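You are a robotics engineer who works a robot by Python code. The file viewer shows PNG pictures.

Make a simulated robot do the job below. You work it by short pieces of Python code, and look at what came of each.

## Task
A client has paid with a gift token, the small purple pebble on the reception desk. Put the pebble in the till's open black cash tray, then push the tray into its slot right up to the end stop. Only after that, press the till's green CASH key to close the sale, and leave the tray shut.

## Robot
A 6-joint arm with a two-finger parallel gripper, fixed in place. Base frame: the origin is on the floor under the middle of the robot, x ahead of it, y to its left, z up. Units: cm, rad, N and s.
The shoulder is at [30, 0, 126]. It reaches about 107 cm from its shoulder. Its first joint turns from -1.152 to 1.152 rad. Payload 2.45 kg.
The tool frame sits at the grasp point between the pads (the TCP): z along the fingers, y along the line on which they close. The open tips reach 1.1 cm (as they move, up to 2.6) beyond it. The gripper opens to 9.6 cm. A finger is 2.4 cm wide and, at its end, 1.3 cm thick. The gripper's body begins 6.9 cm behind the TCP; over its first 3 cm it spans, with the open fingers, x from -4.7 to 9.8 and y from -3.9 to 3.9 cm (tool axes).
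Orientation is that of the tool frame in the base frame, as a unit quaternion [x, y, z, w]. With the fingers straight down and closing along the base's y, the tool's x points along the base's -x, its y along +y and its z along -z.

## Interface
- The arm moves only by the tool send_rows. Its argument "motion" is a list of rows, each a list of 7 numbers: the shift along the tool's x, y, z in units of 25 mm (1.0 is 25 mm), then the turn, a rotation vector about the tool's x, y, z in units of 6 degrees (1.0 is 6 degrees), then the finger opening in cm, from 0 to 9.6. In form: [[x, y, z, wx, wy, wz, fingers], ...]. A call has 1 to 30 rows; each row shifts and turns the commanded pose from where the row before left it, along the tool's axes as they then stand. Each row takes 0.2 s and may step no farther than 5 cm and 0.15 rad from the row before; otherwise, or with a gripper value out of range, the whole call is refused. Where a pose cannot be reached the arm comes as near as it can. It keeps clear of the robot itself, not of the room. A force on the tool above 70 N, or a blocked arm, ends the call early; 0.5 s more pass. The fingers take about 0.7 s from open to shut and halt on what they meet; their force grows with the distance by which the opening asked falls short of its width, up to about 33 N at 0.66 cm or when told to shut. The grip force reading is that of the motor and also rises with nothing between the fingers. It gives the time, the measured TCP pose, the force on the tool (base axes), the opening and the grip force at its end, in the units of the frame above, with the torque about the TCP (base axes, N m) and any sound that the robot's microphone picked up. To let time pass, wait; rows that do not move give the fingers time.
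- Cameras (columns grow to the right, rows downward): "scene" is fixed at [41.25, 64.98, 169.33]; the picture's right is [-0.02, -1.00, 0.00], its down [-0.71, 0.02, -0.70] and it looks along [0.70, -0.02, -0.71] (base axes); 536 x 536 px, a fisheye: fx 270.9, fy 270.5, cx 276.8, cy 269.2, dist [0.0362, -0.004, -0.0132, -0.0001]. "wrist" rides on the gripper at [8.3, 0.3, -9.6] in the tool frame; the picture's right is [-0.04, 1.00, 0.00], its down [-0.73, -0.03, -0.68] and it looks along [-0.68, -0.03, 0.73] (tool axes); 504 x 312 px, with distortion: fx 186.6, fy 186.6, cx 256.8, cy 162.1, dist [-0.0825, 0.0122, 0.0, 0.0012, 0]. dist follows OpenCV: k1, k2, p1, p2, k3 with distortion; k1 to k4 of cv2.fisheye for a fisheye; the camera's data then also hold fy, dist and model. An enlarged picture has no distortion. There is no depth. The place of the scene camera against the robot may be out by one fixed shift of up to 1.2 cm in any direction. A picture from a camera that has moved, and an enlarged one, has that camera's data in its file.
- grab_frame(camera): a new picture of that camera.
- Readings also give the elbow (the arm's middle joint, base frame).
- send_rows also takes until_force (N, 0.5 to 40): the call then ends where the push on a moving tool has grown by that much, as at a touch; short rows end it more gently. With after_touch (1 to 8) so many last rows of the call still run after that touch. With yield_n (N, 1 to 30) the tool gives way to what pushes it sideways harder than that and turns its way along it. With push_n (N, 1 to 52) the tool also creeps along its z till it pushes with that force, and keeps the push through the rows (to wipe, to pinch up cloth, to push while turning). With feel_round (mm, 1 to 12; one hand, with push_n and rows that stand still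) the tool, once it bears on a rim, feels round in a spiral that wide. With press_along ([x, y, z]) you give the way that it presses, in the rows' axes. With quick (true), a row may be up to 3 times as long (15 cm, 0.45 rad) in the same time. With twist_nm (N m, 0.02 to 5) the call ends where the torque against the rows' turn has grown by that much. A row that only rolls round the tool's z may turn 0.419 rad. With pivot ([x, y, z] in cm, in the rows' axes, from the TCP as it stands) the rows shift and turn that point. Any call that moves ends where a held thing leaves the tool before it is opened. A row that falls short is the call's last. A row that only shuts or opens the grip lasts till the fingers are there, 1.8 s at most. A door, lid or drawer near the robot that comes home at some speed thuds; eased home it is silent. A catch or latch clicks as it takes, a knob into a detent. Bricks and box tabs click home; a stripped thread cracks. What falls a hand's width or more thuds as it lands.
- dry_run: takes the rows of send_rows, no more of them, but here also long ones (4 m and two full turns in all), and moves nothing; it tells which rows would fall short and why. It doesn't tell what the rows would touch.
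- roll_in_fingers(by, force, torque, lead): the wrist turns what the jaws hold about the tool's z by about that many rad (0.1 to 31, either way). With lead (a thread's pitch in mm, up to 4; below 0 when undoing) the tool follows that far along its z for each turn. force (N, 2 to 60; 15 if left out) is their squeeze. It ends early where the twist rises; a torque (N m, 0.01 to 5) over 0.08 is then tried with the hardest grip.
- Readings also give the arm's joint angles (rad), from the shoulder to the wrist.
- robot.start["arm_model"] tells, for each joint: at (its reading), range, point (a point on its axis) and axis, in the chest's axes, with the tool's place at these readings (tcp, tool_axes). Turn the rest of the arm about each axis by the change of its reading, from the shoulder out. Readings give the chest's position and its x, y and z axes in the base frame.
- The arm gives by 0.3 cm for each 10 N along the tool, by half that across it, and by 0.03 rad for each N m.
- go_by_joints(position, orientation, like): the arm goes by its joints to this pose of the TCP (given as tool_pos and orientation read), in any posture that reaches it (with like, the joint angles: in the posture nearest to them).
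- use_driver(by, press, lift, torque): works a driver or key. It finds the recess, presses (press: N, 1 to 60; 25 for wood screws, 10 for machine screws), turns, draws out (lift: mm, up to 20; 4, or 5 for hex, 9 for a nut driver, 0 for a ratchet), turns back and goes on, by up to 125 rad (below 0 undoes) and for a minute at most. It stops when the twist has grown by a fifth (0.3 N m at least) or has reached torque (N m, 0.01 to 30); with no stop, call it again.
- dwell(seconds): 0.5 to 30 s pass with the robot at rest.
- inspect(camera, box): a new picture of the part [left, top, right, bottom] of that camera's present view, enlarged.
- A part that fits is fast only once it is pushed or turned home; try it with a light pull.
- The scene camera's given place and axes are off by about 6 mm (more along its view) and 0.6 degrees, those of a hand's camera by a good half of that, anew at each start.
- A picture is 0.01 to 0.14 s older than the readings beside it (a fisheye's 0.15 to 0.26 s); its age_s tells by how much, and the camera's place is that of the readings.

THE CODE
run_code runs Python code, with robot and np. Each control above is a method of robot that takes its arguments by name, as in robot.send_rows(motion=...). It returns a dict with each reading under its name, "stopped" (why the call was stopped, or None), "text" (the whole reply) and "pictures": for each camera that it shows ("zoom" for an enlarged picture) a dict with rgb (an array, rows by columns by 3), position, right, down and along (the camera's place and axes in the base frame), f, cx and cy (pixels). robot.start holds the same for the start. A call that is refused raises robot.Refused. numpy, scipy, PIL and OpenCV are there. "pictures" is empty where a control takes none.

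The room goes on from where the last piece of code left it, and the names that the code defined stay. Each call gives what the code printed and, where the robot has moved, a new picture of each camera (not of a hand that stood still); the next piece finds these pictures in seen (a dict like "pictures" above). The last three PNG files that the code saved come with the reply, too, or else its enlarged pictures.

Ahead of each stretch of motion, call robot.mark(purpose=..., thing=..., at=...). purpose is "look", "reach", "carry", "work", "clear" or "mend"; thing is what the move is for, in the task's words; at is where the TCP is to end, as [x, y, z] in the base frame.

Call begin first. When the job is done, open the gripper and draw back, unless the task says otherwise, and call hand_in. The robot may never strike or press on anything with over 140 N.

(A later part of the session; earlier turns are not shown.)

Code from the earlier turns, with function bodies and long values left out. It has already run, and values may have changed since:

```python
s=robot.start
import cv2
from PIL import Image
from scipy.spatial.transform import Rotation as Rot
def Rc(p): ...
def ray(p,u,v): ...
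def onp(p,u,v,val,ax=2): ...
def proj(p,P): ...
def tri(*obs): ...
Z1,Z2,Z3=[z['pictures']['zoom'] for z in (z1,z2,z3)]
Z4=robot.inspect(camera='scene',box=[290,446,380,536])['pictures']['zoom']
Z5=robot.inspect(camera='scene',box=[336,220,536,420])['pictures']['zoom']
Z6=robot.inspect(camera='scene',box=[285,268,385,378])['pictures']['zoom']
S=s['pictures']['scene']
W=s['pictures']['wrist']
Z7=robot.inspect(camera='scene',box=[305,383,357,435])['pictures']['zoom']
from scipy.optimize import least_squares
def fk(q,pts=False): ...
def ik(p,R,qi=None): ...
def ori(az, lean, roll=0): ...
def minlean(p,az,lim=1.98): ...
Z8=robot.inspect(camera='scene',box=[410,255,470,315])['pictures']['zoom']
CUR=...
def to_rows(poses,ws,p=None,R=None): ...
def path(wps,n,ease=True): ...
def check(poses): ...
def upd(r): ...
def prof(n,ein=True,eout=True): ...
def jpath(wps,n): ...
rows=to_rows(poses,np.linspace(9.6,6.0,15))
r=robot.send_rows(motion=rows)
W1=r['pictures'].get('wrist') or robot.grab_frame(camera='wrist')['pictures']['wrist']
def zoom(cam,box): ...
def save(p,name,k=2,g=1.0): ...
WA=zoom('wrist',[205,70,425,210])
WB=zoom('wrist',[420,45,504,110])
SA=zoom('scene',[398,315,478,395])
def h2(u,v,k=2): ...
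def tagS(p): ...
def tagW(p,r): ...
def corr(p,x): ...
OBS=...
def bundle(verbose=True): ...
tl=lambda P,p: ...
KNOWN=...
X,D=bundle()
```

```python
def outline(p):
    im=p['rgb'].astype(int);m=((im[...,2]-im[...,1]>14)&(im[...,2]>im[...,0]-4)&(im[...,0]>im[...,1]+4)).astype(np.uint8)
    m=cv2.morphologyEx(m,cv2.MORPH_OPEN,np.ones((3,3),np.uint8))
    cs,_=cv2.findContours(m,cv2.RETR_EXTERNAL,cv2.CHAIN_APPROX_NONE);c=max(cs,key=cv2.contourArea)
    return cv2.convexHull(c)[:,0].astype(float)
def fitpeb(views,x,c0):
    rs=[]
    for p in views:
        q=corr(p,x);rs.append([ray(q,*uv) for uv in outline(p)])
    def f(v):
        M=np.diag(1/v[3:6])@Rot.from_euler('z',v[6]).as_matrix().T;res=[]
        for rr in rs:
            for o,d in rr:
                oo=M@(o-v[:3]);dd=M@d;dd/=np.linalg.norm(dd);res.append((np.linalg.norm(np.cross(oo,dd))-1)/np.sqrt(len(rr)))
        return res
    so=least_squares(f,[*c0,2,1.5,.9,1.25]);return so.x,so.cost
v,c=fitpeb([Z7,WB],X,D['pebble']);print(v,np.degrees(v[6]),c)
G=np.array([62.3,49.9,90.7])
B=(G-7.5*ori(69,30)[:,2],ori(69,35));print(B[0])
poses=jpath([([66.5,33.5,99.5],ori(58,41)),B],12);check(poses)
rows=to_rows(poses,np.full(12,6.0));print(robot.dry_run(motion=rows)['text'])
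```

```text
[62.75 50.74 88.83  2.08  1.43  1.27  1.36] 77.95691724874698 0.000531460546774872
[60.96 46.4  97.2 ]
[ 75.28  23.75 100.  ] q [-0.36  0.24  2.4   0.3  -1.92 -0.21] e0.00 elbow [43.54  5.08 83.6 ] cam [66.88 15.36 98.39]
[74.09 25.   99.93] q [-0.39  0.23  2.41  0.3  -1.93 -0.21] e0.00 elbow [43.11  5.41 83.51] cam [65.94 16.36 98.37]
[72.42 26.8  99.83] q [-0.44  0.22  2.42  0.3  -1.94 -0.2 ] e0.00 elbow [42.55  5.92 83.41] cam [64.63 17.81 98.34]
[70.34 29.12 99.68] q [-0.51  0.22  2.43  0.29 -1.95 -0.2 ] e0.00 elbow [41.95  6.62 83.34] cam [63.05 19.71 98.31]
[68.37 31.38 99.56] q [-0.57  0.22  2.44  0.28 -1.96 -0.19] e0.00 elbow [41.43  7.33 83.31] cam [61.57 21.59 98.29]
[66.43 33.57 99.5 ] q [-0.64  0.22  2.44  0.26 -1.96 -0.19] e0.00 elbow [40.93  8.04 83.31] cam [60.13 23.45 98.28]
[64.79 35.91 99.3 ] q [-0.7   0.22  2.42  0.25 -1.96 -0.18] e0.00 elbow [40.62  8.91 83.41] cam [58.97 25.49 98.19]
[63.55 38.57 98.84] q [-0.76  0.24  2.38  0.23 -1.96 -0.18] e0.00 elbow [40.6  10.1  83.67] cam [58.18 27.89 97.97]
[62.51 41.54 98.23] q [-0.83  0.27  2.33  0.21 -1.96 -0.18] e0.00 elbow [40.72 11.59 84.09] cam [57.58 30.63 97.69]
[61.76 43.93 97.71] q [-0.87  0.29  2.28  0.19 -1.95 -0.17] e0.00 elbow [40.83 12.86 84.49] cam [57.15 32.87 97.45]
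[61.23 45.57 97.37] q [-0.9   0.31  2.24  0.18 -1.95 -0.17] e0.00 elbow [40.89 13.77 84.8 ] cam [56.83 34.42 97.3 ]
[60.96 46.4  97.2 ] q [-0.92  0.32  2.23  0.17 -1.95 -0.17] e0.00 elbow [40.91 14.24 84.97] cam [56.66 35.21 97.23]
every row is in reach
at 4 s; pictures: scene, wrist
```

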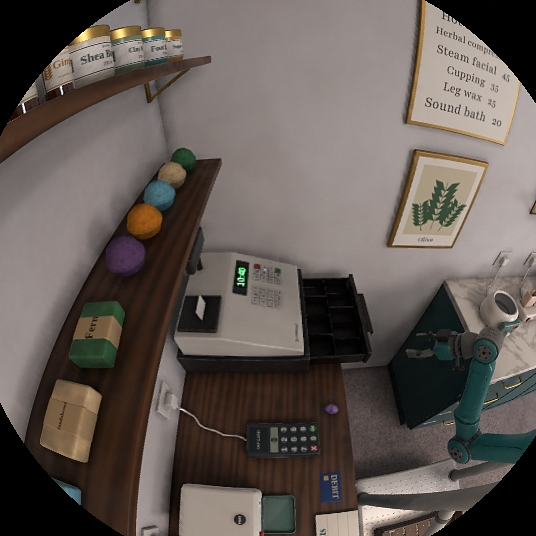

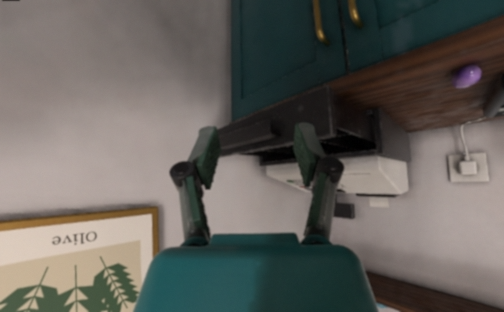

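```python
B=([61.5,46.3,96.5],ori(75,34))
poses=jpath([([66.5,33.5,99.3],ori(59,41)),B],12)
rows=to_rows(poses,np.linspace(6.0,5.6,12));d=robot.dry_run(motion=rows);print(d['text'])
if 'every row' in d['text']:
    robot.mark(purpose='reach',thing='small purple pebble',at=[62.5,49.9,90.6])
    r=robot.send_rows(motion=rows);upd(r);r2=r
    W2=tagW(r['pictures']['wrist'],r)
    u,v=proj(corr(W2,X),D['pebble'])[0];print(u,v)
    WC=tagW(zoom('wrist',[int(u-75),int(v-35),int(u+75),int(v+58)]),r)
    WD=tagW(zoom('wrist',[10,60,230,200]),r)
    SB=tagS(zoom('scene',[305,370,385,450]))
    save(WC,'a.png',2);save(WD,'b.png',2,.6);save(SB,'c.png',2,.7)
```

```text
every row is in reach
t: 7.3
tool_pos: [61.4, 46.33, 96.55]
orientation: [-0.583, 0.759, 0.175, 0.232]
contact_force: [-0.6, -0.1, 0.1]
wrist_torque: [0.02, 0.02, 0.02]
width: 5.59
grip_force: 0.5
joint angles: [-0.887, 0.326, 0.0, 2.201, 0.244, -1.963, -0.265]
elbow: [41.66, 14.16, 85.01]
joints allow a turn about the tool's z of: [3.142, -2.618]
chest position: [30.2, 0.15, 125.91]
chest axes: [[1.0, 0.0001, -0.0017], [-0.0001, 1.0, -0.0007], [0.0017, 0.0007, 1.0]]
Traceback (most recent call last):
  File "code12", line 8, in <module>
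    W2=tagW(r['pictures']['wrist'],r)
            ~~~~~~~~~~~~~^^^^^^^^^
KeyError: 'wrist'
at 7 s; pictures: scene, wrist
```

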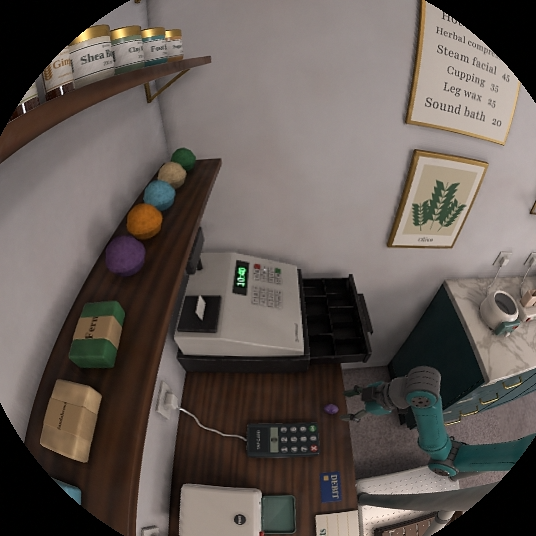

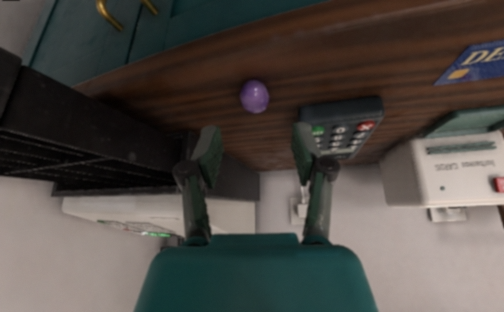

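```python
W2=tagW(seen['wrist'],r)
u,v=proj(corr(W2,X),D['pebble'])[0];print(u,v)
WC=tagW(zoom('wrist',[190,66,350,166]),r)
WD=tagW(zoom('wrist',[40,130,270,260]),r)
SB=tagS(zoom('scene',[305,370,385,450]))
save(WC,'a.png',2);save(WD,'b.png',2,.6);save(SB,'c.png',2,.7)
```

```text
254.13325714851786 98.82920903670384
at 7 s; pictures: a.png, b.png, c.png
```

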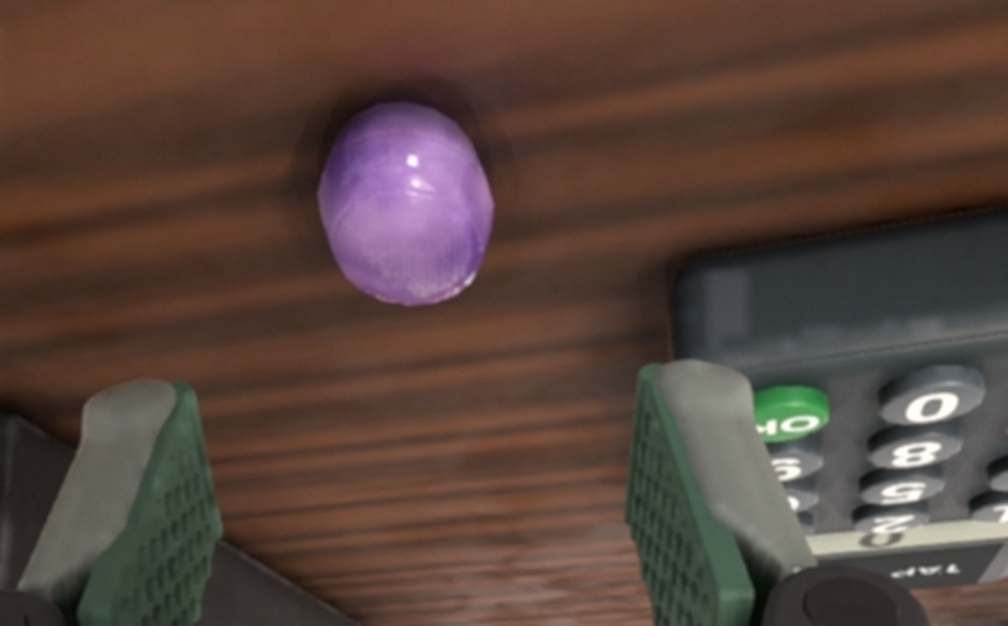

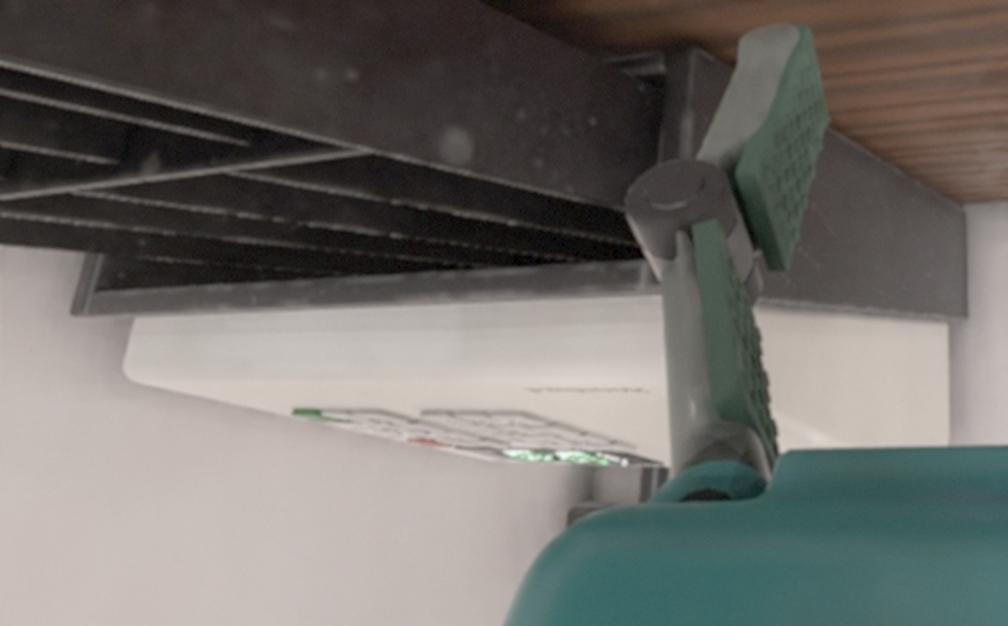

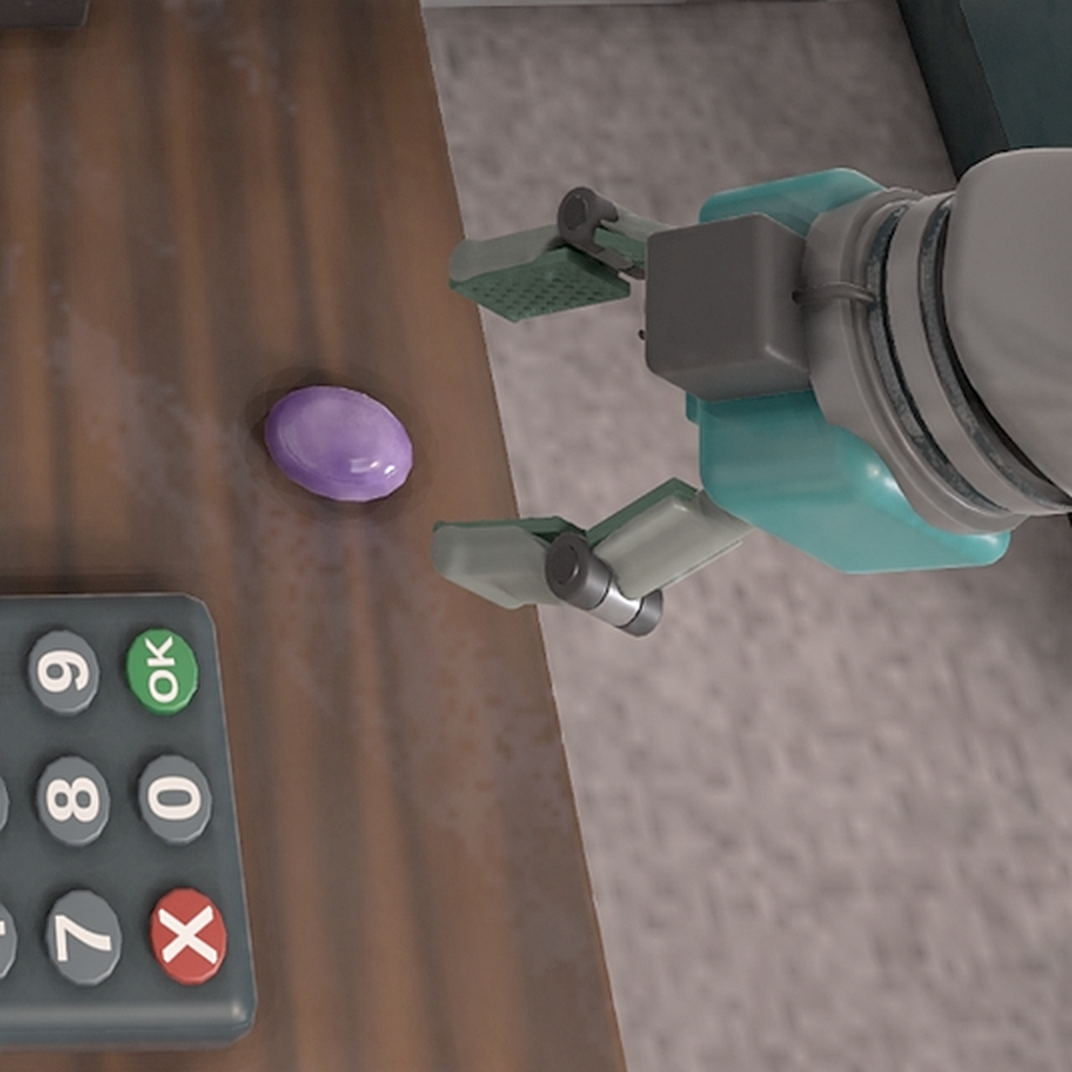

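```python
OBS['pebble'].append((WC,*h2(406,204)))
OBS['ok']=[(WC,*h2(785,409)),(SB,*h2(162,671))]
OBS['zero']=[(WC,*h2(933,397)),(SB,*h2(174,798))]
OBS['tipB+']=[(WC,*h2(191,385)),(SB,*h2(513,321))]
OBS['tipB-']=[(WC,*h2(221,535)),(SB,*h2(450,286))]
OBS['tipC-']=[(WC,*h2(626,520)),(SB,*h2(436,522))]
OBS['cash'].append((WD,*h2(306,413)));OBS['void'].append((WD,*h2(424,442)))
OBS['base_far'].append((WD,*h2(72,315)));OBS['base_bot'].append((WD,*h2(697,46)))
OBS['div_near']=[(WD,*h2(372,151)),(Z6,*h2(518,807))]
KNOWN+= [lambda D,x:(tl(D['tipB+'],W2)[:2]-[1.15,-2.8])/0.15,lambda D,x:(tl(D['tipB-'],W2)[:2]-[-1.15,-2.8])/0.15,lambda D,x:(tl(D['tipC-'],W2)[:2]-[-1.15,2.8])/0.15]
X,D=bundle()
for n in ('tipB+','tipB-','tipC-'): print(n,tl(D[n],W2))
v,c=fitpeb([Z7,WB,WC],X,D['pebble']);print(v,np.degrees(v[6]),c);PEB=v
for h in (87,87.5,88,88.5):
    c=[onp(corr(Z4,X),*uv,h) for uv in ((178,111),(238,110),(259,250.5),(193,253))]
    print(h,[round(float(np.linalg.norm(c[i]-c[(i+1)%4])),2) for i in range(4)])
print('card corner',tri((corr(W2,X),435,85),(corr(Z4,X),178,111)),tri((corr(W2,X),471,45),(corr(Z4,X),238,110)))
```

```text
x [ 0.64  0.49 -0.88  0.61 -0.1   0.49  0.21  0.16 -0.37  0.04  0.28 -0.23] cost 17.677064169915326
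front_top [76.72 37.31 96.58] [0.07, 0.07]
front_bot [76.76 37.17 89.72] [0.07, 0.07]
base_bot [74.98 56.48 88.55] [0.05, 0.05, 0.1]
base_top [75.1  56.49 97.89] [0.07, 0.07]
handle_top [84.99 34.61 95.09] [0.0, 0.0]
handle_bot [85.01 34.54 92.93] [0.01, 0.01]
cash [105.09  64.84 103.37] [0.2, 0.07, 0.23]
void [104.9   71.72 105.74] [0.12, 0.05, 0.11]
base_far [110.65  56.51  98.01] [0.09, 0.1, 0.18]
body_corner [ 76.59  58.25 100.65] [0.03, 0.03]
side_top [76.9  38.91 95.16] [0.02, 0.02]
pebble [62.66 50.3  88.91] [0.02, 0.04, 0.03]
tipA+ [78.4  21.28 97.77] [0.0, 0.0]
tipA- [79.7  22.5  99.29] [0.06, 0.06]
ok [56.69 56.3  90.99] [0.04, 0.04]
zero [53.94 56.34 91.09] [0.01, 0.01]
tipB+ [64.22 45.92 93.95] [0.07, 0.07]
tipB- [64.71 47.8  95.3 ] [0.08, 0.08]
tipC- [59.21 49.26 95.2 ] [0.05, 0.05]
div_near [77.73 47.85 94.7 ] [0.31, 0.31]
tipB+ [ 1.18 -2.82  2.36]
tipB- [-1.2  -2.81  2.32]
tipC- [-1.13  2.89  2.37]
[62.68 50.34 88.95  2.08  1.43  1.29  1.37] 78.74714351111953 0.0015604303445662616
87 [5.57, 8.61, 5.52, 8.68]
87.5 [5.53, 8.55, 5.48, 8.63]
88 [5.5, 8.5, 5.45, 8.58]
88.5 [5.46, 8.45, 5.42, 8.52]
card corner (array([44.06, 54.79, 87.91]), [0.03, 0.03]) (array([44.14, 49.35, 87.89]), [0.08, 0.08])
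at 7 s; pictures: none, as the robot has not moved
```

```python
RG_=ori(78,25);G=PEB[:3]-RG_@np.array([0.35,0,1.92]);print(G,ik(G,RG_,CUR['q']))
poses=jpath([(G,RG_)],7);check(poses)
rows=to_rows(poses,[5.6,5.5,5.2,4.9,4.7,4.6,4.6]);d=robot.dry_run(motion=rows);print(d['text'])
if 'every row' in d['text']:
    robot.mark(purpose='reach',thing='small purple pebble',at=[float(x) for x in G])
    r=robot.send_rows(motion=rows);upd(r)
    print('pebble in tool',CUR['R'].T@(PEB[:3]-CUR['p']))
    if not r['stopped'] and np.linalg.norm(r['contact_force'])<4 and np.linalg.norm(CUR['p']-G)<0.35:
        r=robot.send_rows(motion=[[0,0,0,0,0,0,2.3]]);upd(r)
    r3=r
    WE=tagW(zoom('wrist',[190,96,330,183]),r);SC=tagS(zoom('scene',[305,380,365,440]))
```

```text
[62.58 49.86 90.84] (array([-0.93,  0.37,  0.  ,  1.98,  0.19, -1.95, -0.33]), np.float64(2.1418013009941487e-14))
[61.51 46.59 96.18] q [-0.89  0.33  2.18  0.24 -1.96 -0.27] e0.00 elbow [41.63 14.29 85.18] cam [58.44 35.01 96.59]
[61.71 47.1  95.43] q [-0.89  0.34  2.15  0.23 -1.96 -0.28] e0.00 elbow [41.7  14.54 85.29] cam [58.72 35.51 96.09]
[61.98 47.83 94.3 ] q [-0.9   0.35  2.11  0.22 -1.96 -0.29] e0.00 elbow [41.81 14.91 85.46] cam [59.11 36.24 95.32]
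[62.22 48.54 93.16] q [-0.91  0.36  2.07  0.21 -1.95 -0.3 ] e0.00 elbow [41.91 15.28 85.63] cam [59.48 36.95 94.54]
[62.42 49.22 92.01] q [-0.92  0.37  2.02  0.2  -1.95 -0.31] e0.00 elbow [42.   15.66 85.8 ] cam [59.82 37.65 93.75]
[62.53 49.65 91.23] q [-0.92  0.37  1.99  0.2  -1.95 -0.32] e0.00 elbow [42.06 15.9  85.91] cam [60.02 38.1  93.22]
[62.58 49.86 90.84] q [-0.93  0.37  1.98  0.19 -1.95 -0.33] e0.00 elbow [42.09 16.03 85.97] cam [60.12 38.32 92.95]
every row is in reach
t: 8.9
tool_pos: [62.6, 49.84, 90.72]
orientation: [-0.614, 0.759, 0.135, 0.167]
contact_force: [-0.2, -0.5, 2.4]
wrist_torque: [-0.07, 0.03, 0.01]
width: 4.59
grip_force: 0.2
joint angles: [-0.927, 0.37, 0.0, 1.986, 0.188, -1.95, -0.325]
elbow: [41.9, 15.87, 85.74]
joints allow a turn about the tool's z of: [3.316, -2.618]
chest position: [30.2, 0.15, 125.91]
chest axes: [[1.0, -0.0001, -0.0017], [0.0001, 1.0, -0.0007], [0.0017, 0.0007, 1.0]]
pebble in tool [0.28 0.03 1.81]
t: 10.4
tool_pos: [62.55, 49.84, 90.91]
orientation: [-0.613, 0.759, 0.138, 0.17]
contact_force: [-0.4, 0.6, 5.9]
mean force: [0.56, -0.15, 3.79]
wrist_torque: [0.03, -0.05, 0.01]
width: 2.92
grip_force: 19.2
joint angles: [-0.925, 0.368, 0.0, 1.99, 0.194, -1.946, -0.325]
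elbow: [42.18, 15.87, 85.88]
joints allow a turn about the tool's z of: [3.316, -2.618]
chest position: [30.19, 0.15, 125.92]
chest axes: [[1.0, 0.0, -0.0016], [0.0, 1.0, -0.0007], [0.0016, 0.0007, 1.0]]
at 10 s; pictures: scene, wrist, 031_zoom.png, 032_zoom.png
```

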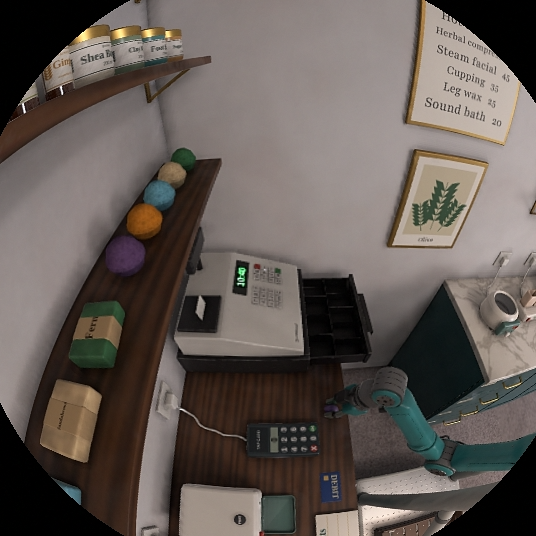

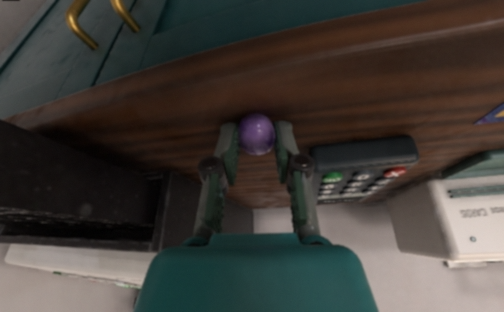

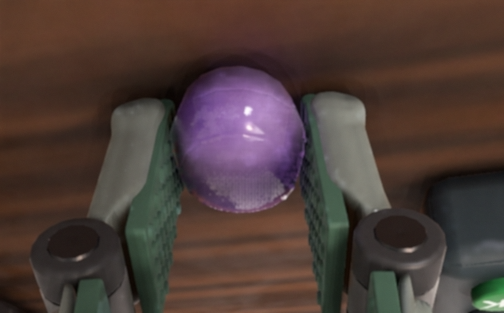

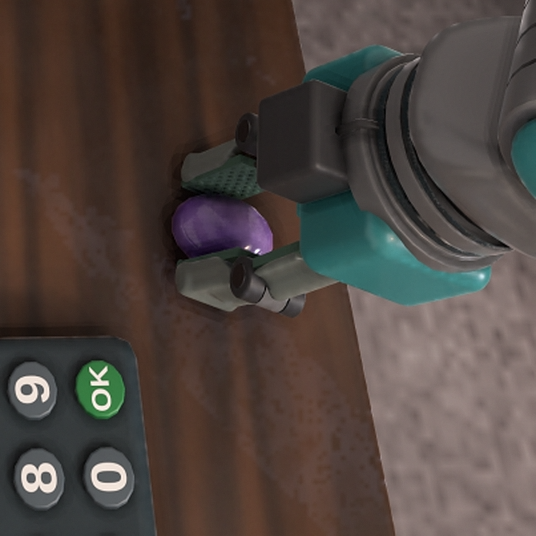

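```python
Zc=corr(Z6,X);zt=95.1
pts=dict(near_r=(802,804),near_l=(276,817),far_r=(611,90),far_l=(203,98),div_near=(518,806),div_far=(391,104),d1l=(496,651),d1r=(747,645),d2l=(467,495),d2r=(705,490),d3l=(442,356),d3r=(668,351),d4l=(418,230),d4r=(634,226),e1=(477,600),e1l=(257,605),e2=(441,414),e3=(413,250))
for n,uv in pts.items(): print(n,onp(Zc,*h2(*uv),zt))
xf=onp(Zc,*h2(500,97),zt)[0];print('floor',onp(Zc,*h2(500,169),xf,0))
print('front far top',onp(Zc,*h2(654,57),96.58),onp(Zc,*h2(625,57),96.58),'near inner',onp(Zc,*h2(833,799),96.58))
print('handle',[onp(Zc,*h2(*uv),95.09) for uv in ((869,590),(757,232),(812,592),(708,232))])
for p,az in (([80.5,43.5,93.6],0),([87,43.5,93.6],0),([93.3,43.5,93.6],0),([93.3,43.5,100],0),([99.5,43.5,93.6],0),([81.3,52,93.6],90),([81.3,52,93.6],80),([89.3,52,93.6],90),([89.3,52,100],90),([62.5,48,100],70),([72,48,101],50),([80,48,101],50)):
    print(p,az,minlean(p,az))
print(r3['text'][:60], tri((corr(WE,X),239,139),(corr(SC,X),222,230)))
```

```text
near_r [77.22 38.94 95.1 ]
near_l [77.09 56.01 95.1 ]
far_r [108.63  38.83  95.1 ]
far_l [108.57  55.84  95.1 ]
div_near [77.32 48.13 95.1 ]
div_far [108.06  48.08  95.1 ]
d1l [82.89 47.92 95.1 ]
d1r [82.95 39.34 95.1 ]
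d2l [89.1  47.92 95.1 ]
d2r [89.14 39.36 95.1 ]
d3l [95.23 47.9  95.1 ]
d3r [95.28 39.36 95.1 ]
d4l [101.33  47.92  95.1 ]
d4r [101.35  39.38  95.1 ]
e1 [84.86 48.25 95.1 ]
e1l [84.81 55.88 95.1 ]
e2 [92.61 48.33 95.1 ]
e3 [100.33  48.26  95.1 ]
floor [108.35  42.83  90.5 ]
front far top [109.09  37.23  96.58] [109.12  38.42  96.58] near inner [76.66 38.45 96.58]
handle [array([84.99, 34.61, 95.09]), array([100.95,  34.61,  95.09]), array([84.95, 36.6 , 95.09]), array([100.99,  36.54,  95.09])]
[80.5, 43.5, 93.6] 0 (24, array([-0.81,  0.58,  0.  ,  1.71, -0.33, -1.97,  0.63]), array([49.17, 20.07, 90.87]))
[87, 43.5, 93.6] 0 (16, array([-0.71,  0.72,  0.  ,  1.47, -0.2 , -1.97,  0.61]), array([54.71, 21.1 , 95.21]))
[93.3, 43.5, 93.6] 0 (0, array([-0.6 ,  0.96,  0.  ,  1.01,  0.  , -1.98,  0.6 ]), array([ 62.09,  22.03, 103.93]))
[93.3, 43.5, 100] 0 (15, array([-0.65,  0.91,  0.  ,  1.28, -0.17, -1.98,  0.56]), array([ 60.04,  22.68, 101.81]))
[99.5, 43.5, 93.6] 0 (0, array([-0.56,  1.16,  0.  ,  0.61,  0.  , -1.77,  0.56]), array([ 66.02,  22.52, 112.01]))
[81.3, 52, 93.6] 90 (14, array([-0.74,  0.77,  0.  ,  1.38,  0.2 , -1.98, -0.74]), array([55.2 , 22.89, 96.94]))
[81.3, 52, 93.6] 80 (13, array([-0.75,  0.77,  0.  ,  1.39,  0.15, -1.97, -0.57]), array([54.76, 23.1 , 96.74]))
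[89.3, 52, 93.6] 90 (0, array([-0.72,  1.03,  0.  ,  0.88,  0.  , -1.91, -0.85]), array([ 60.29,  26.54, 106.52]))
[89.3, 52, 100] 90 (9, array([-0.69,  1.02,  0.  ,  1.06,  0.13, -1.98, -0.83]), array([ 61.08,  25.42, 106.26]))
[62.5, 48, 100] 70 (36, array([-0.91,  0.4 ,  0.  ,  2.19,  0.2 , -1.98, -0.18]), array([43.07, 16.64, 86.54]))
[72, 48, 101] 50 (32, array([-0.85,  0.53,  0.  ,  2.  ,  0.01, -1.98, -0.02]), array([47.35, 19.62, 89.69]))
[80, 48, 101] 50 (27, array([-0.75,  0.66,  0.  ,  1.77,  0.06, -1.97, -0.09]), array([52.48, 20.78, 93.34]))
t: 10.4
tool_pos: [62.55, 49.84, 90.91]
orientation: [-0.613 (array([62.71, 50.28, 88.9 ]), [0.03, 0.03])
at 10 s; pictures: none, as the robot has not moved
```

```python
wps=[([63.6,48.8,96.5],ori(73,31)),([71,46.3,101],ori(48,35)),([82,44,101.3],ori(17,29)),([91.2,43.4,99.8],ori(0,19))]
poses=jpath(wps,19);check(poses)
rows=to_rows(poses,np.full(len(poses),2.3));d=robot.dry_run(motion=rows);print(d['text'])
print(np.abs(np.array(rows)[:,3:6]).max(), np.linalg.norm(np.array(rows)[:,3:6],axis=1).max())
```

```text
[62.61 49.73 91.66] q [-0.92  0.38  2.    0.2  -1.95 -0.32] e0.00 elbow [42.18 16.03 86.  ] cam [60.06 38.17 93.55]
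[62.76 49.45 93.17] q [-0.92  0.38  2.03  0.2  -1.96 -0.3 ] e0.00 elbow [42.44 16.16 86.13] cam [60.02 37.89 94.74]
[63.07 49.04 95.16] q [-0.91  0.39  2.07  0.21 -1.97 -0.28] e0.00 elbow [42.84 16.37 86.35] cam [59.99 37.51 96.31]
[63.77 48.79 96.66] q [-0.9   0.41  2.09  0.21 -1.97 -0.24] e0.00 elbow [43.4  16.67 86.66] cam [60.17 37.39 97.5 ]
[65.08 48.53 97.53] q [-0.88  0.42  2.09  0.18 -1.97 -0.19] e0.00 elbow [43.96 16.98 86.99] cam [60.63 37.42 98.23]
[66.84 47.99 98.44] q [-0.87  0.44  2.09  0.13 -1.96 -0.13] e0.00 elbow [44.53 17.3  87.34] cam [61.27 37.39 98.99]
[68.77 47.26 99.48] q [-0.86  0.46  2.09  0.06 -1.96 -0.07] e0.00 elbow [45.14 17.64 87.73] cam [62.02 37.37 99.82]
[ 70.6   46.48 100.68] q [-0.85  0.47  2.09  0.   -1.95 -0.01] e0.00 elbow [45.82 18.02 88.18] cam [ 62.8   37.38 100.78]
[ 72.32  45.77 101.76] q [-0.84  0.5   2.08 -0.05 -1.96  0.05] e0.00 elbow [46.59 18.45 88.73] cam [ 63.64  37.5  101.69]
[ 74.28  45.13 102.13] q [-0.83  0.52  2.04 -0.1  -1.96  0.11] e0.00 elbow [47.44 18.95 89.38] cam [ 64.78  37.83 102.16]
[ 76.38  44.59 102.04] q [-0.82  0.55  1.99 -0.16 -1.97  0.16] e0.00 elbow [48.38 19.5  90.14] cam [ 66.15  38.34 102.34]
[ 78.48  44.18 101.72] q [-0.8   0.58  1.93 -0.21 -1.98  0.22] e0.00 elbow [49.42 20.07 91.01] cam [ 67.69  39.02 102.38]
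[ 80.52  43.98 101.41] q [-0.79  0.62  1.86 -0.24 -1.98  0.28] e0.00 elbow [50.57 20.64 92.01] cam [ 69.33  39.83 102.43]
[ 82.48  44.03 101.28] q [-0.77  0.66  1.79 -0.25 -1.98  0.34] e0.00 elbow [51.84 21.17 93.16] cam [ 71.03  40.75 102.65]
[ 84.72  44.09 101.05] q [-0.75  0.7   1.7  -0.25 -1.98  0.4 ] e0.00 elbow [53.36 21.67 94.56] cam [ 73.12  41.68 102.86]
[ 87.27  43.97 100.61] q [-0.72  0.75  1.59 -0.24 -1.98  0.46] e0.00 elbow [55.11 22.09 96.26] cam [ 75.61  42.51 102.98]
[ 89.25  43.74 100.21] q [-0.7   0.8   1.5  -0.23 -1.98  0.51] e0.00 elbow [56.53 22.33 97.7 ] cam [ 77.63  43.01 103.05]
[90.56 43.52 99.94] q [-0.69  0.83  1.44 -0.23 -1.98  0.54] e0.00 elbow [57.5  22.44 98.74] cam [ 79.    43.28 103.1 ]
[91.2 43.4 99.8] q [-0.68  0.84  1.41 -0.22 -1.98  0.56] e0.00 elbow [57.99 22.48 99.27] cam [ 79.69  43.4  103.13]
every row is in reach
0.8890440963504452 1.1087651822991336
at 10 s; pictures: scene, wrist
```

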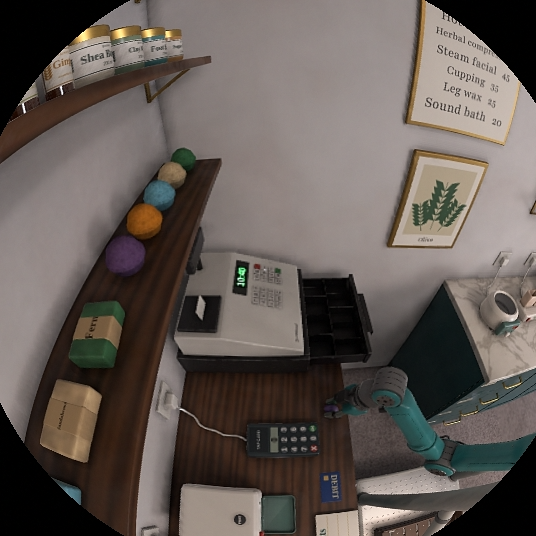

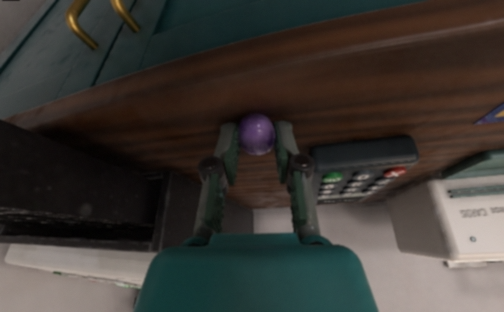

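```python
robot.mark(purpose='carry',thing='small purple pebble',at=[91.9,43.4,93.6])
r=robot.send_rows(motion=rows);upd(r);r4=r
WF=tagW(zoom('wrist',[150,50,370,187]),r);WG=tagW(zoom('wrist',[320,120,500,232]),r);SD=tagS(zoom('scene',[300,275,380,355]))
save(WF,'a.png',2,.55);save(WG,'b.png',2);save(SD,'c.png',2,.55)
```

```text
t: 14.6
tool_pos: [91.31, 43.65, 99.77]
orientation: [-0.002, 0.986, -0.001, 0.164]
contact_force: [-0.2, 0.1, -0.9]
wrist_torque: [0.02, -0.02, 0.03]
width: 2.92
grip_force: 19.7
joint angles: [-0.679, 0.843, 0.0, 1.405, -0.225, -1.977, 0.559]
elbow: [58.03, 22.52, 99.69]
joints allow a turn about the tool's z of: [2.443, -3.491]
chest position: [30.23, 0.17, 125.9]
chest axes: [[1.0, 0.0, -0.0019], [0.0, 1.0, -0.0009], [0.0019, 0.0009, 1.0]]
at 15 s; pictures: scene, wrist, a.png, b.png, c.png
```

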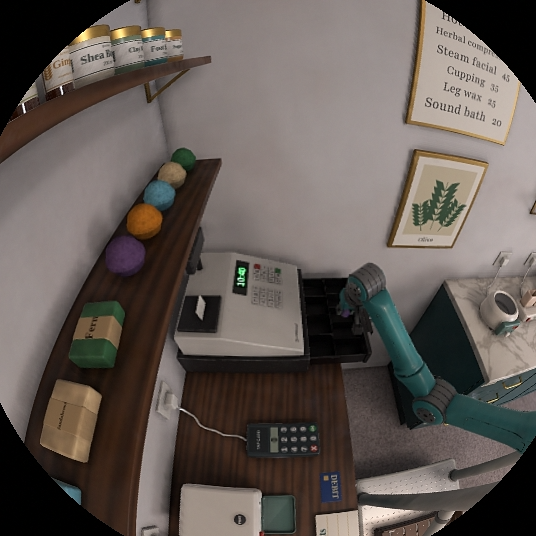

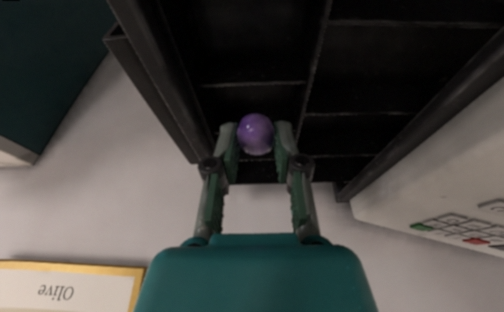

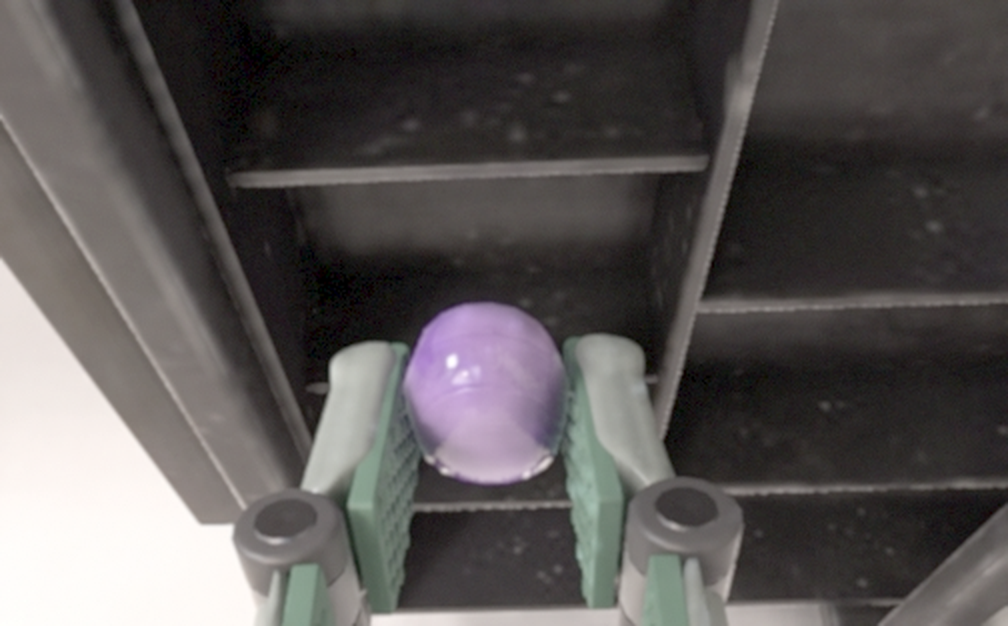

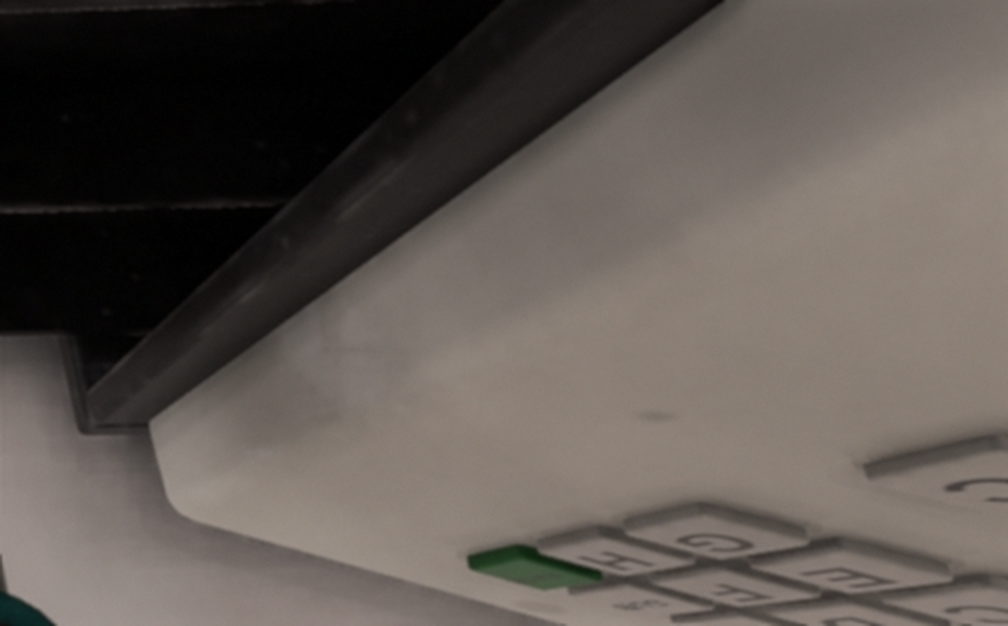

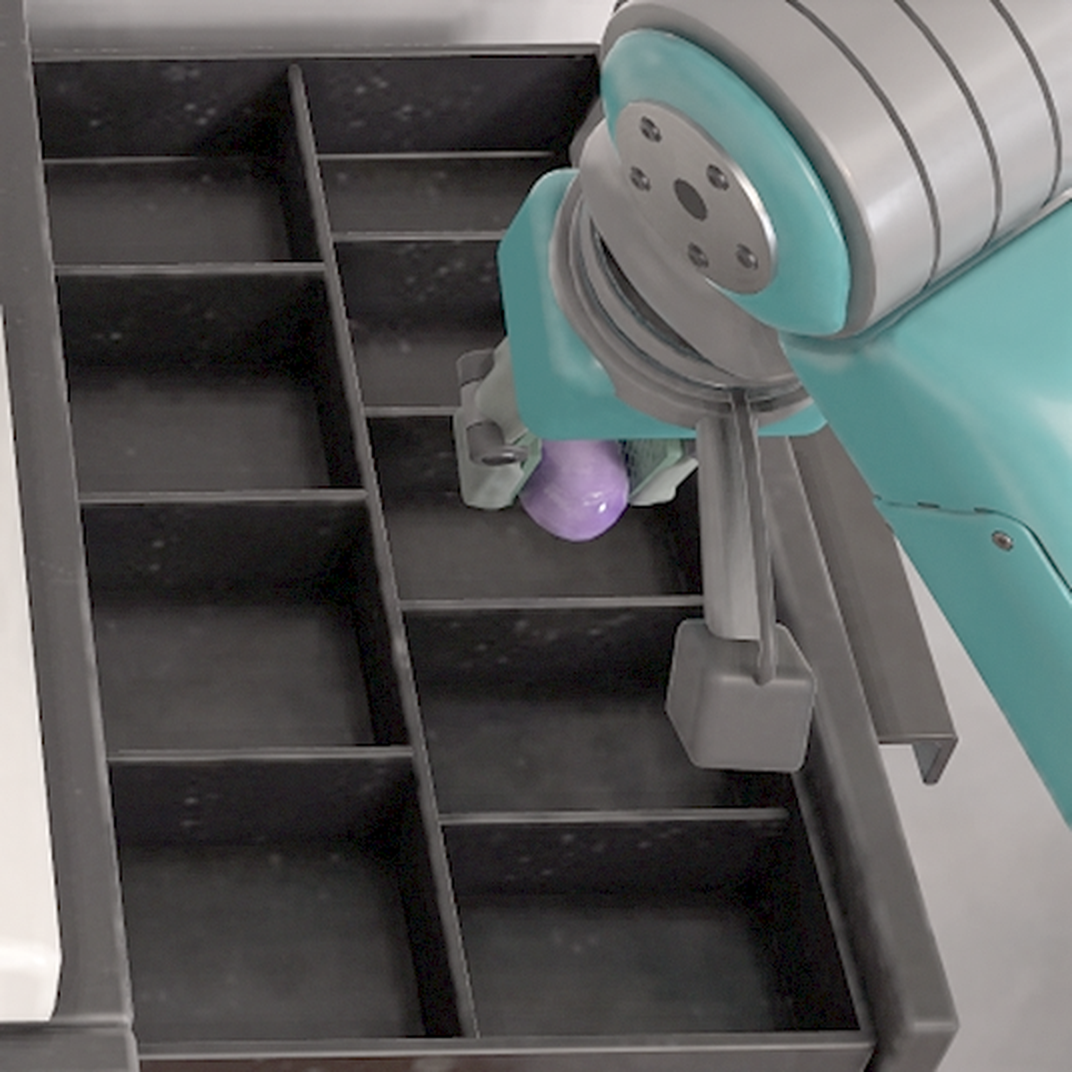

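```python
OBS['d2l']=[(WF,*h2(707,162)),(SD,*h2(401,605))]
OBS['d2r']=[(WF,*h2(230,180)),(Z6,*h2(705,490))]
OBS['e2']=[(WF,*h2(698,306)),(SD,*h2(365,495))]
OBS['d3l']=[(WF,*h2(657,379)),(SD,*h2(365,412))]
OBS['peb_held']=[(WF,*h2(486,393)),(SD,*h2(574,480))]
OBS['handle_far']=[(WF,*h2(200,523)),(Z6,*h2(757,232))]
OBS['cash'].append((WG,*h2(534,571)));OBS['base_far'].append((WG,*h2(81,434)))
del OBS['div_near']
X,D=bundle()
print('peb in tool',tl(D['peb_held'],WF))
Wc=corr(WF,X);zd=D['d2l'][2]
for n,uv in dict(frontwall=(215,230),frontwall2=(300,430),div=(690,300),div2=(665,420),d3r=(308,388)).items(): print(n,onp(Wc,*h2(*uv),95.1 if 'front' in n else zd))
print('floor',onp(corr(SD,X),*h2(430,156),onp(corr(SD,X),*h2(430,55),D['side_top'][2])[0],0))
```

```text
x [ 0.43  0.54 -0.74  0.74 -0.2   0.52  0.32  0.18 -0.29  0.13  0.3  -0.15] cost 13.04085141891753
front_top [76.8  37.42 96.41] [0.06, 0.06]
front_bot [76.85 37.29 89.51] [0.06, 0.06]
base_bot [75.11 56.66 88.31] [0.04, 0.03, 0.06]
base_top [75.2  56.67 97.71] [0.07, 0.07]
handle_top [85.13 34.71 94.91] [0.0, 0.0]
handle_bot [85.16 34.64 92.73] [0.01, 0.01]
cash [105.32  65.09 103.26] [0.18, 0.1, 0.36, 0.14]
void [105.22  71.97 105.62] [0.16, 0.06, 0.18]
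base_far [111.04  56.64  97.81] [0.02, 0.02, 0.1, 0.11]
body_corner [ 76.69  58.43 100.49] [0.03, 0.03]
side_top [76.99 39.03 94.99] [0.03, 0.03]
pebble [62.71 50.45 88.67] [0.02, 0.03, 0.04]
tipA+ [78.5  21.34 97.6 ] [0.0, 0.0]
tipA- [79.81 22.55 99.13] [0.05, 0.05]
ok [56.7  56.49 90.76] [0.04, 0.04]
zero [53.92 56.52 90.87] [0.0, 0.0]
tipB+ [64.29 46.04 93.73] [0.05, 0.05]
tipB- [64.78 47.93 95.11] [0.06, 0.06]
tipC- [59.23 49.4  95.  ] [0.06, 0.06]
d2l [89.92 47.83 94.02] [0.01, 0.01]
d2r [89.65 39.31 94.41] [0.01, 0.01]
e2 [93.29 48.29 94.28] [0.05, 0.05]
d3l [96.18 47.85 94.  ] [0.0, 0.0]
peb_held [90.74 43.82 98.41] [0.04, 0.04]
handle_far [101.06  34.82  95.08] [0.04, 0.04]
peb in tool [0.98 0.17 1.1 ]
frontwall [90.14 39.   95.1 ]
frontwall2 [96.38 39.01 95.1 ]
div [93.42 48.16 94.02]
div2 [97.91 48.31 94.02]
d3r [96.11 39.16 94.02]
floor [108.64  43.47  90.3 ]
at 15 s; pictures: none, as the robot has not moved
```

```python
Rp=ori(0,10)
poses=path([([92.5,43.45,95.8],ori(0,12)),([92.85,43.45,94.1],Rp)],6,ease=False)
poses+=[(np.array([92.85,43.45,z]),Rp) for z in (93.85,93.6,93.35,93.1)]
check(poses)
rows=to_rows(poses,np.full(len(poses),2.3));d=robot.dry_run(motion=rows);print(d['text'])
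if 'every row' in d['text']:
    robot.mark(purpose='carry',thing='small purple pebble',at=[92.85,43.45,93.5])
    r=robot.send_rows(motion=rows,until_force=2.5);upd(r);print(r['stopped'])
    WF2=tagW(zoom('wrist',[150,50,370,187]),r);save(WF2,'a.png',2,.55)
```

```text
[91.64 43.57 98.84] q [-0.67  0.85  1.36 -0.2  -1.97  0.57] e0.00 elbow [58.43 22.44 99.71] cam [ 80.25  43.55 102.58]
[91.93 43.51 97.91] q [-0.66  0.86  1.33 -0.18 -1.97  0.57] e0.00 elbow [58.74 22.28 99.91] cam [ 80.66  43.5  101.98]
[92.2  43.47 96.97] q [-0.65  0.86  1.29 -0.16 -1.96  0.58] e0.00 elbow [ 59.01  22.12 100.09] cam [ 81.05  43.47 101.35]
[92.45 43.45 96.02] q [-0.65  0.87  1.26 -0.14 -1.95  0.58] e0.00 elbow [ 59.25  21.99 100.24] cam [ 81.4   43.45 100.67]
[92.66 43.45 95.06] q [-0.64  0.87  1.23 -0.12 -1.94  0.59] e0.00 elbow [ 59.44  21.88 100.37] cam [81.72 43.45 99.96]
[92.85 43.45 94.1 ] q [-0.64  0.87  1.2  -0.11 -1.93  0.59] e0.00 elbow [ 59.59  21.77 100.44] cam [82.   43.45 99.19]
[92.85 43.45 93.85] q [-0.64  0.87  1.2  -0.11 -1.93  0.59] e0.00 elbow [ 59.54  21.73 100.35] cam [82.   43.45 98.94]
[92.85 43.45 93.6 ] q [-0.64  0.87  1.2  -0.11 -1.92  0.59] e0.00 elbow [ 59.49  21.69 100.25] cam [82.   43.45 98.69]
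[92.85 43.45 93.35] q [-0.64  0.87  1.2  -0.11 -1.92  0.59] e0.00 elbow [ 59.43  21.65 100.16] cam [82.   43.45 98.44]
[92.85 43.45 93.1 ] q [-0.64  0.86  1.2  -0.11 -1.92  0.59] e0.00 elbow [ 59.38  21.61 100.07] cam [82.   43.45 98.19]
every row is in reach
t: 18.4
tool_pos: [92.93, 43.18, 93.51]
orientation: [0.0, 0.996, 0.0, 0.088]
contact_force: [0.8, -0.6, -0.3]
wrist_torque: [-0.02, 0.01, -0.02]
width: 2.92
grip_force: 19.1
joint angles: [-0.634, 0.86, 0.0, 1.213, -0.113, -1.929, 0.585]
elbow: [59.63, 21.69, 100.37]
joints allow a turn about the tool's z of: [2.269, -3.491]
chest position: [30.24, 0.17, 125.9]
chest axes: [[1.0, 0.0, -0.002], [0.0, 1.0, -0.0009], [0.002, 0.0009, 1.0]]
stopped in row 10: the force on the tool changed by as much as was asked; the commanded pose now lies on the row's line, as far along as the tool got
stopped in row 10: the force on the tool changed by as much as was asked; the commanded pose now lies on the row's line, as far along as the tool got
at 18 s; pictures: scene, wrist, a.png
```

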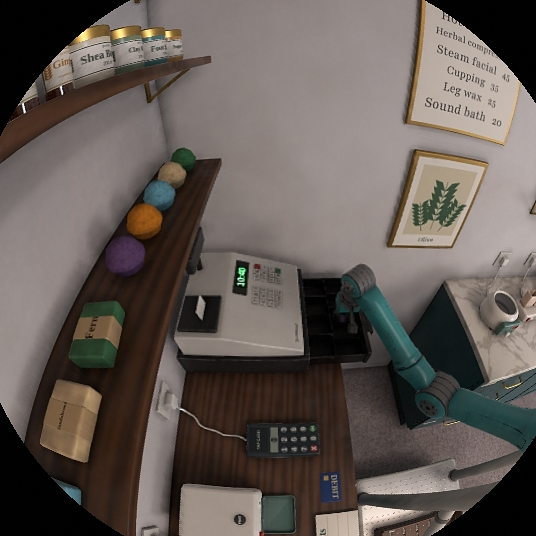

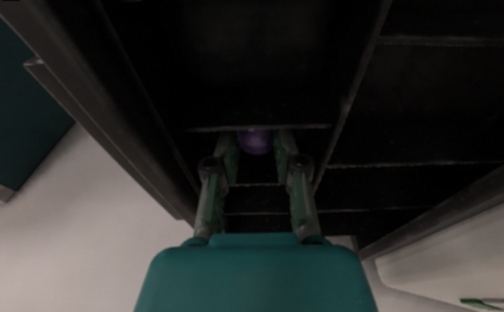

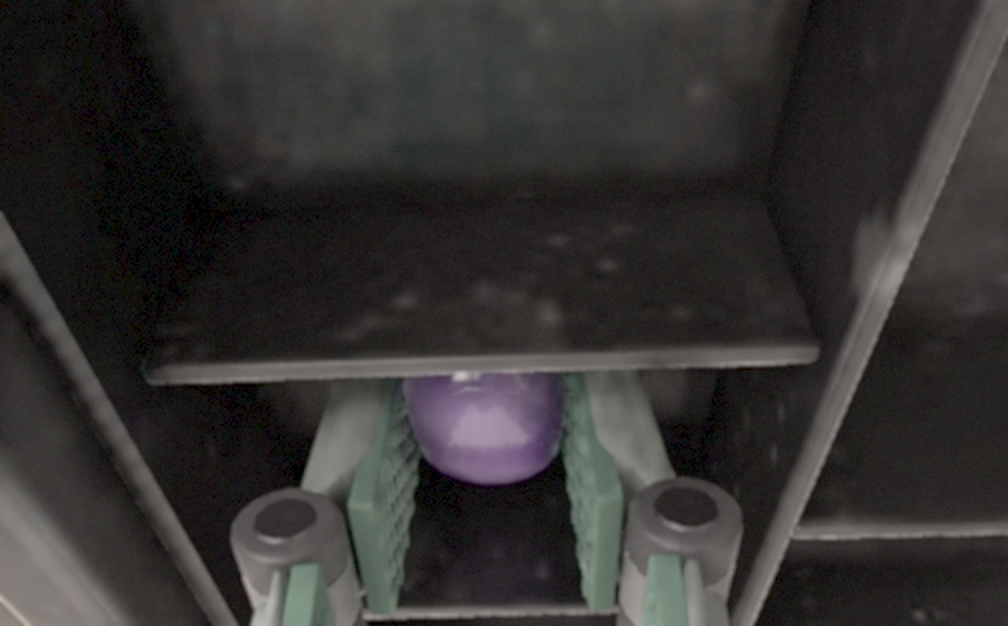

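```python
poses=[(CUR['p'].copy(),CUR['R'].copy())]*3
poses+=jpath([([92.6,43.3,97.5],ori(0,13)),([92.4,42.7,100.3],ori(6,19))],6)
check(poses)
rows=to_rows(poses,np.full(len(poses),3.8));d=robot.dry_run(motion=rows);print(d['text'])
if 'every row' in d['text']:
    robot.mark(purpose='clear',thing='small purple pebble',at=[92.4,42.7,100.3])
    r=robot.send_rows(motion=rows);upd(r);print(r['stopped'])
    WF3=tagW(zoom('wrist',[150,50,370,187]),r);save(WF3,'a.png',1,.55)
    SE=tagS(zoom('scene',[300,275,380,355]));save(SE,'b.png',1,.55)
```

```text
[92.93 43.18 93.51] q [-0.63  0.86  1.2  -0.11 -1.92  0.59] e0.00 elbow [ 59.47  21.53 100.1 ] cam [82.07 43.18 98.58]
[92.93 43.18 93.51] q [-0.63  0.86  1.2  -0.11 -1.92  0.59] e0.00 elbow [ 59.47  21.53 100.1 ] cam [82.07 43.18 98.58]
[92.93 43.18 93.51] q [-0.63  0.86  1.2  -0.11 -1.92  0.59] e0.00 elbow [ 59.47  21.53 100.1 ] cam [82.07 43.18 98.58]
[92.85 43.24 94.22] q [-0.63  0.87  1.21 -0.12 -1.94  0.59] e0.00 elbow [ 59.54  21.7  100.32] cam [81.98 43.26 99.25]
[92.68 43.29 95.52] q [-0.64  0.88  1.23 -0.13 -1.96  0.58] e0.00 elbow [ 59.58  21.95 100.58] cam [ 81.75  43.34 100.44]
[92.59 43.3  97.36] q [-0.64  0.88  1.27 -0.15 -1.97  0.58] e0.00 elbow [ 59.52  22.15 100.69] cam [ 81.5   43.31 101.91]
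[92.58 43.15 98.98] q [-0.65  0.87  1.33 -0.16 -1.97  0.54] e0.00 elbow [ 59.28  22.13 100.39] cam [ 81.3   42.77 103.  ]
[92.46 42.88 99.87] q [-0.65  0.86  1.38 -0.18 -1.96  0.48] e0.00 elbow [58.96 21.95 99.88] cam [ 81.06  41.97 103.46]
[ 92.4  42.7 100.3] q [-0.65  0.85  1.4  -0.18 -1.96  0.45] e0.00 elbow [58.77 21.83 99.57] cam [ 80.95  41.5  103.63]
every row is in reach
t: 20.8
tool_pos: [92.35, 42.96, 100.15]
orientation: [-0.051, 0.985, 0.01, 0.167]
contact_force: [0.8, 0.0, -0.6]
wrist_torque: [-0.02, 0.01, -0.03]
width: 3.79
grip_force: 0.1
joint angles: [-0.653, 0.845, 0.0, 1.414, -0.185, -1.96, 0.454]
elbow: [58.65, 21.97, 99.49]
joints allow a turn about the tool's z of: [2.443, -3.316]
chest position: [30.23, 0.17, 125.9]
chest axes: [[1.0, 0.0, -0.0019], [0.0, 1.0, -0.0008], [0.0019, 0.0008, 1.0]]
None
at 21 s; pictures: scene, wrist, a.png, b.png
```

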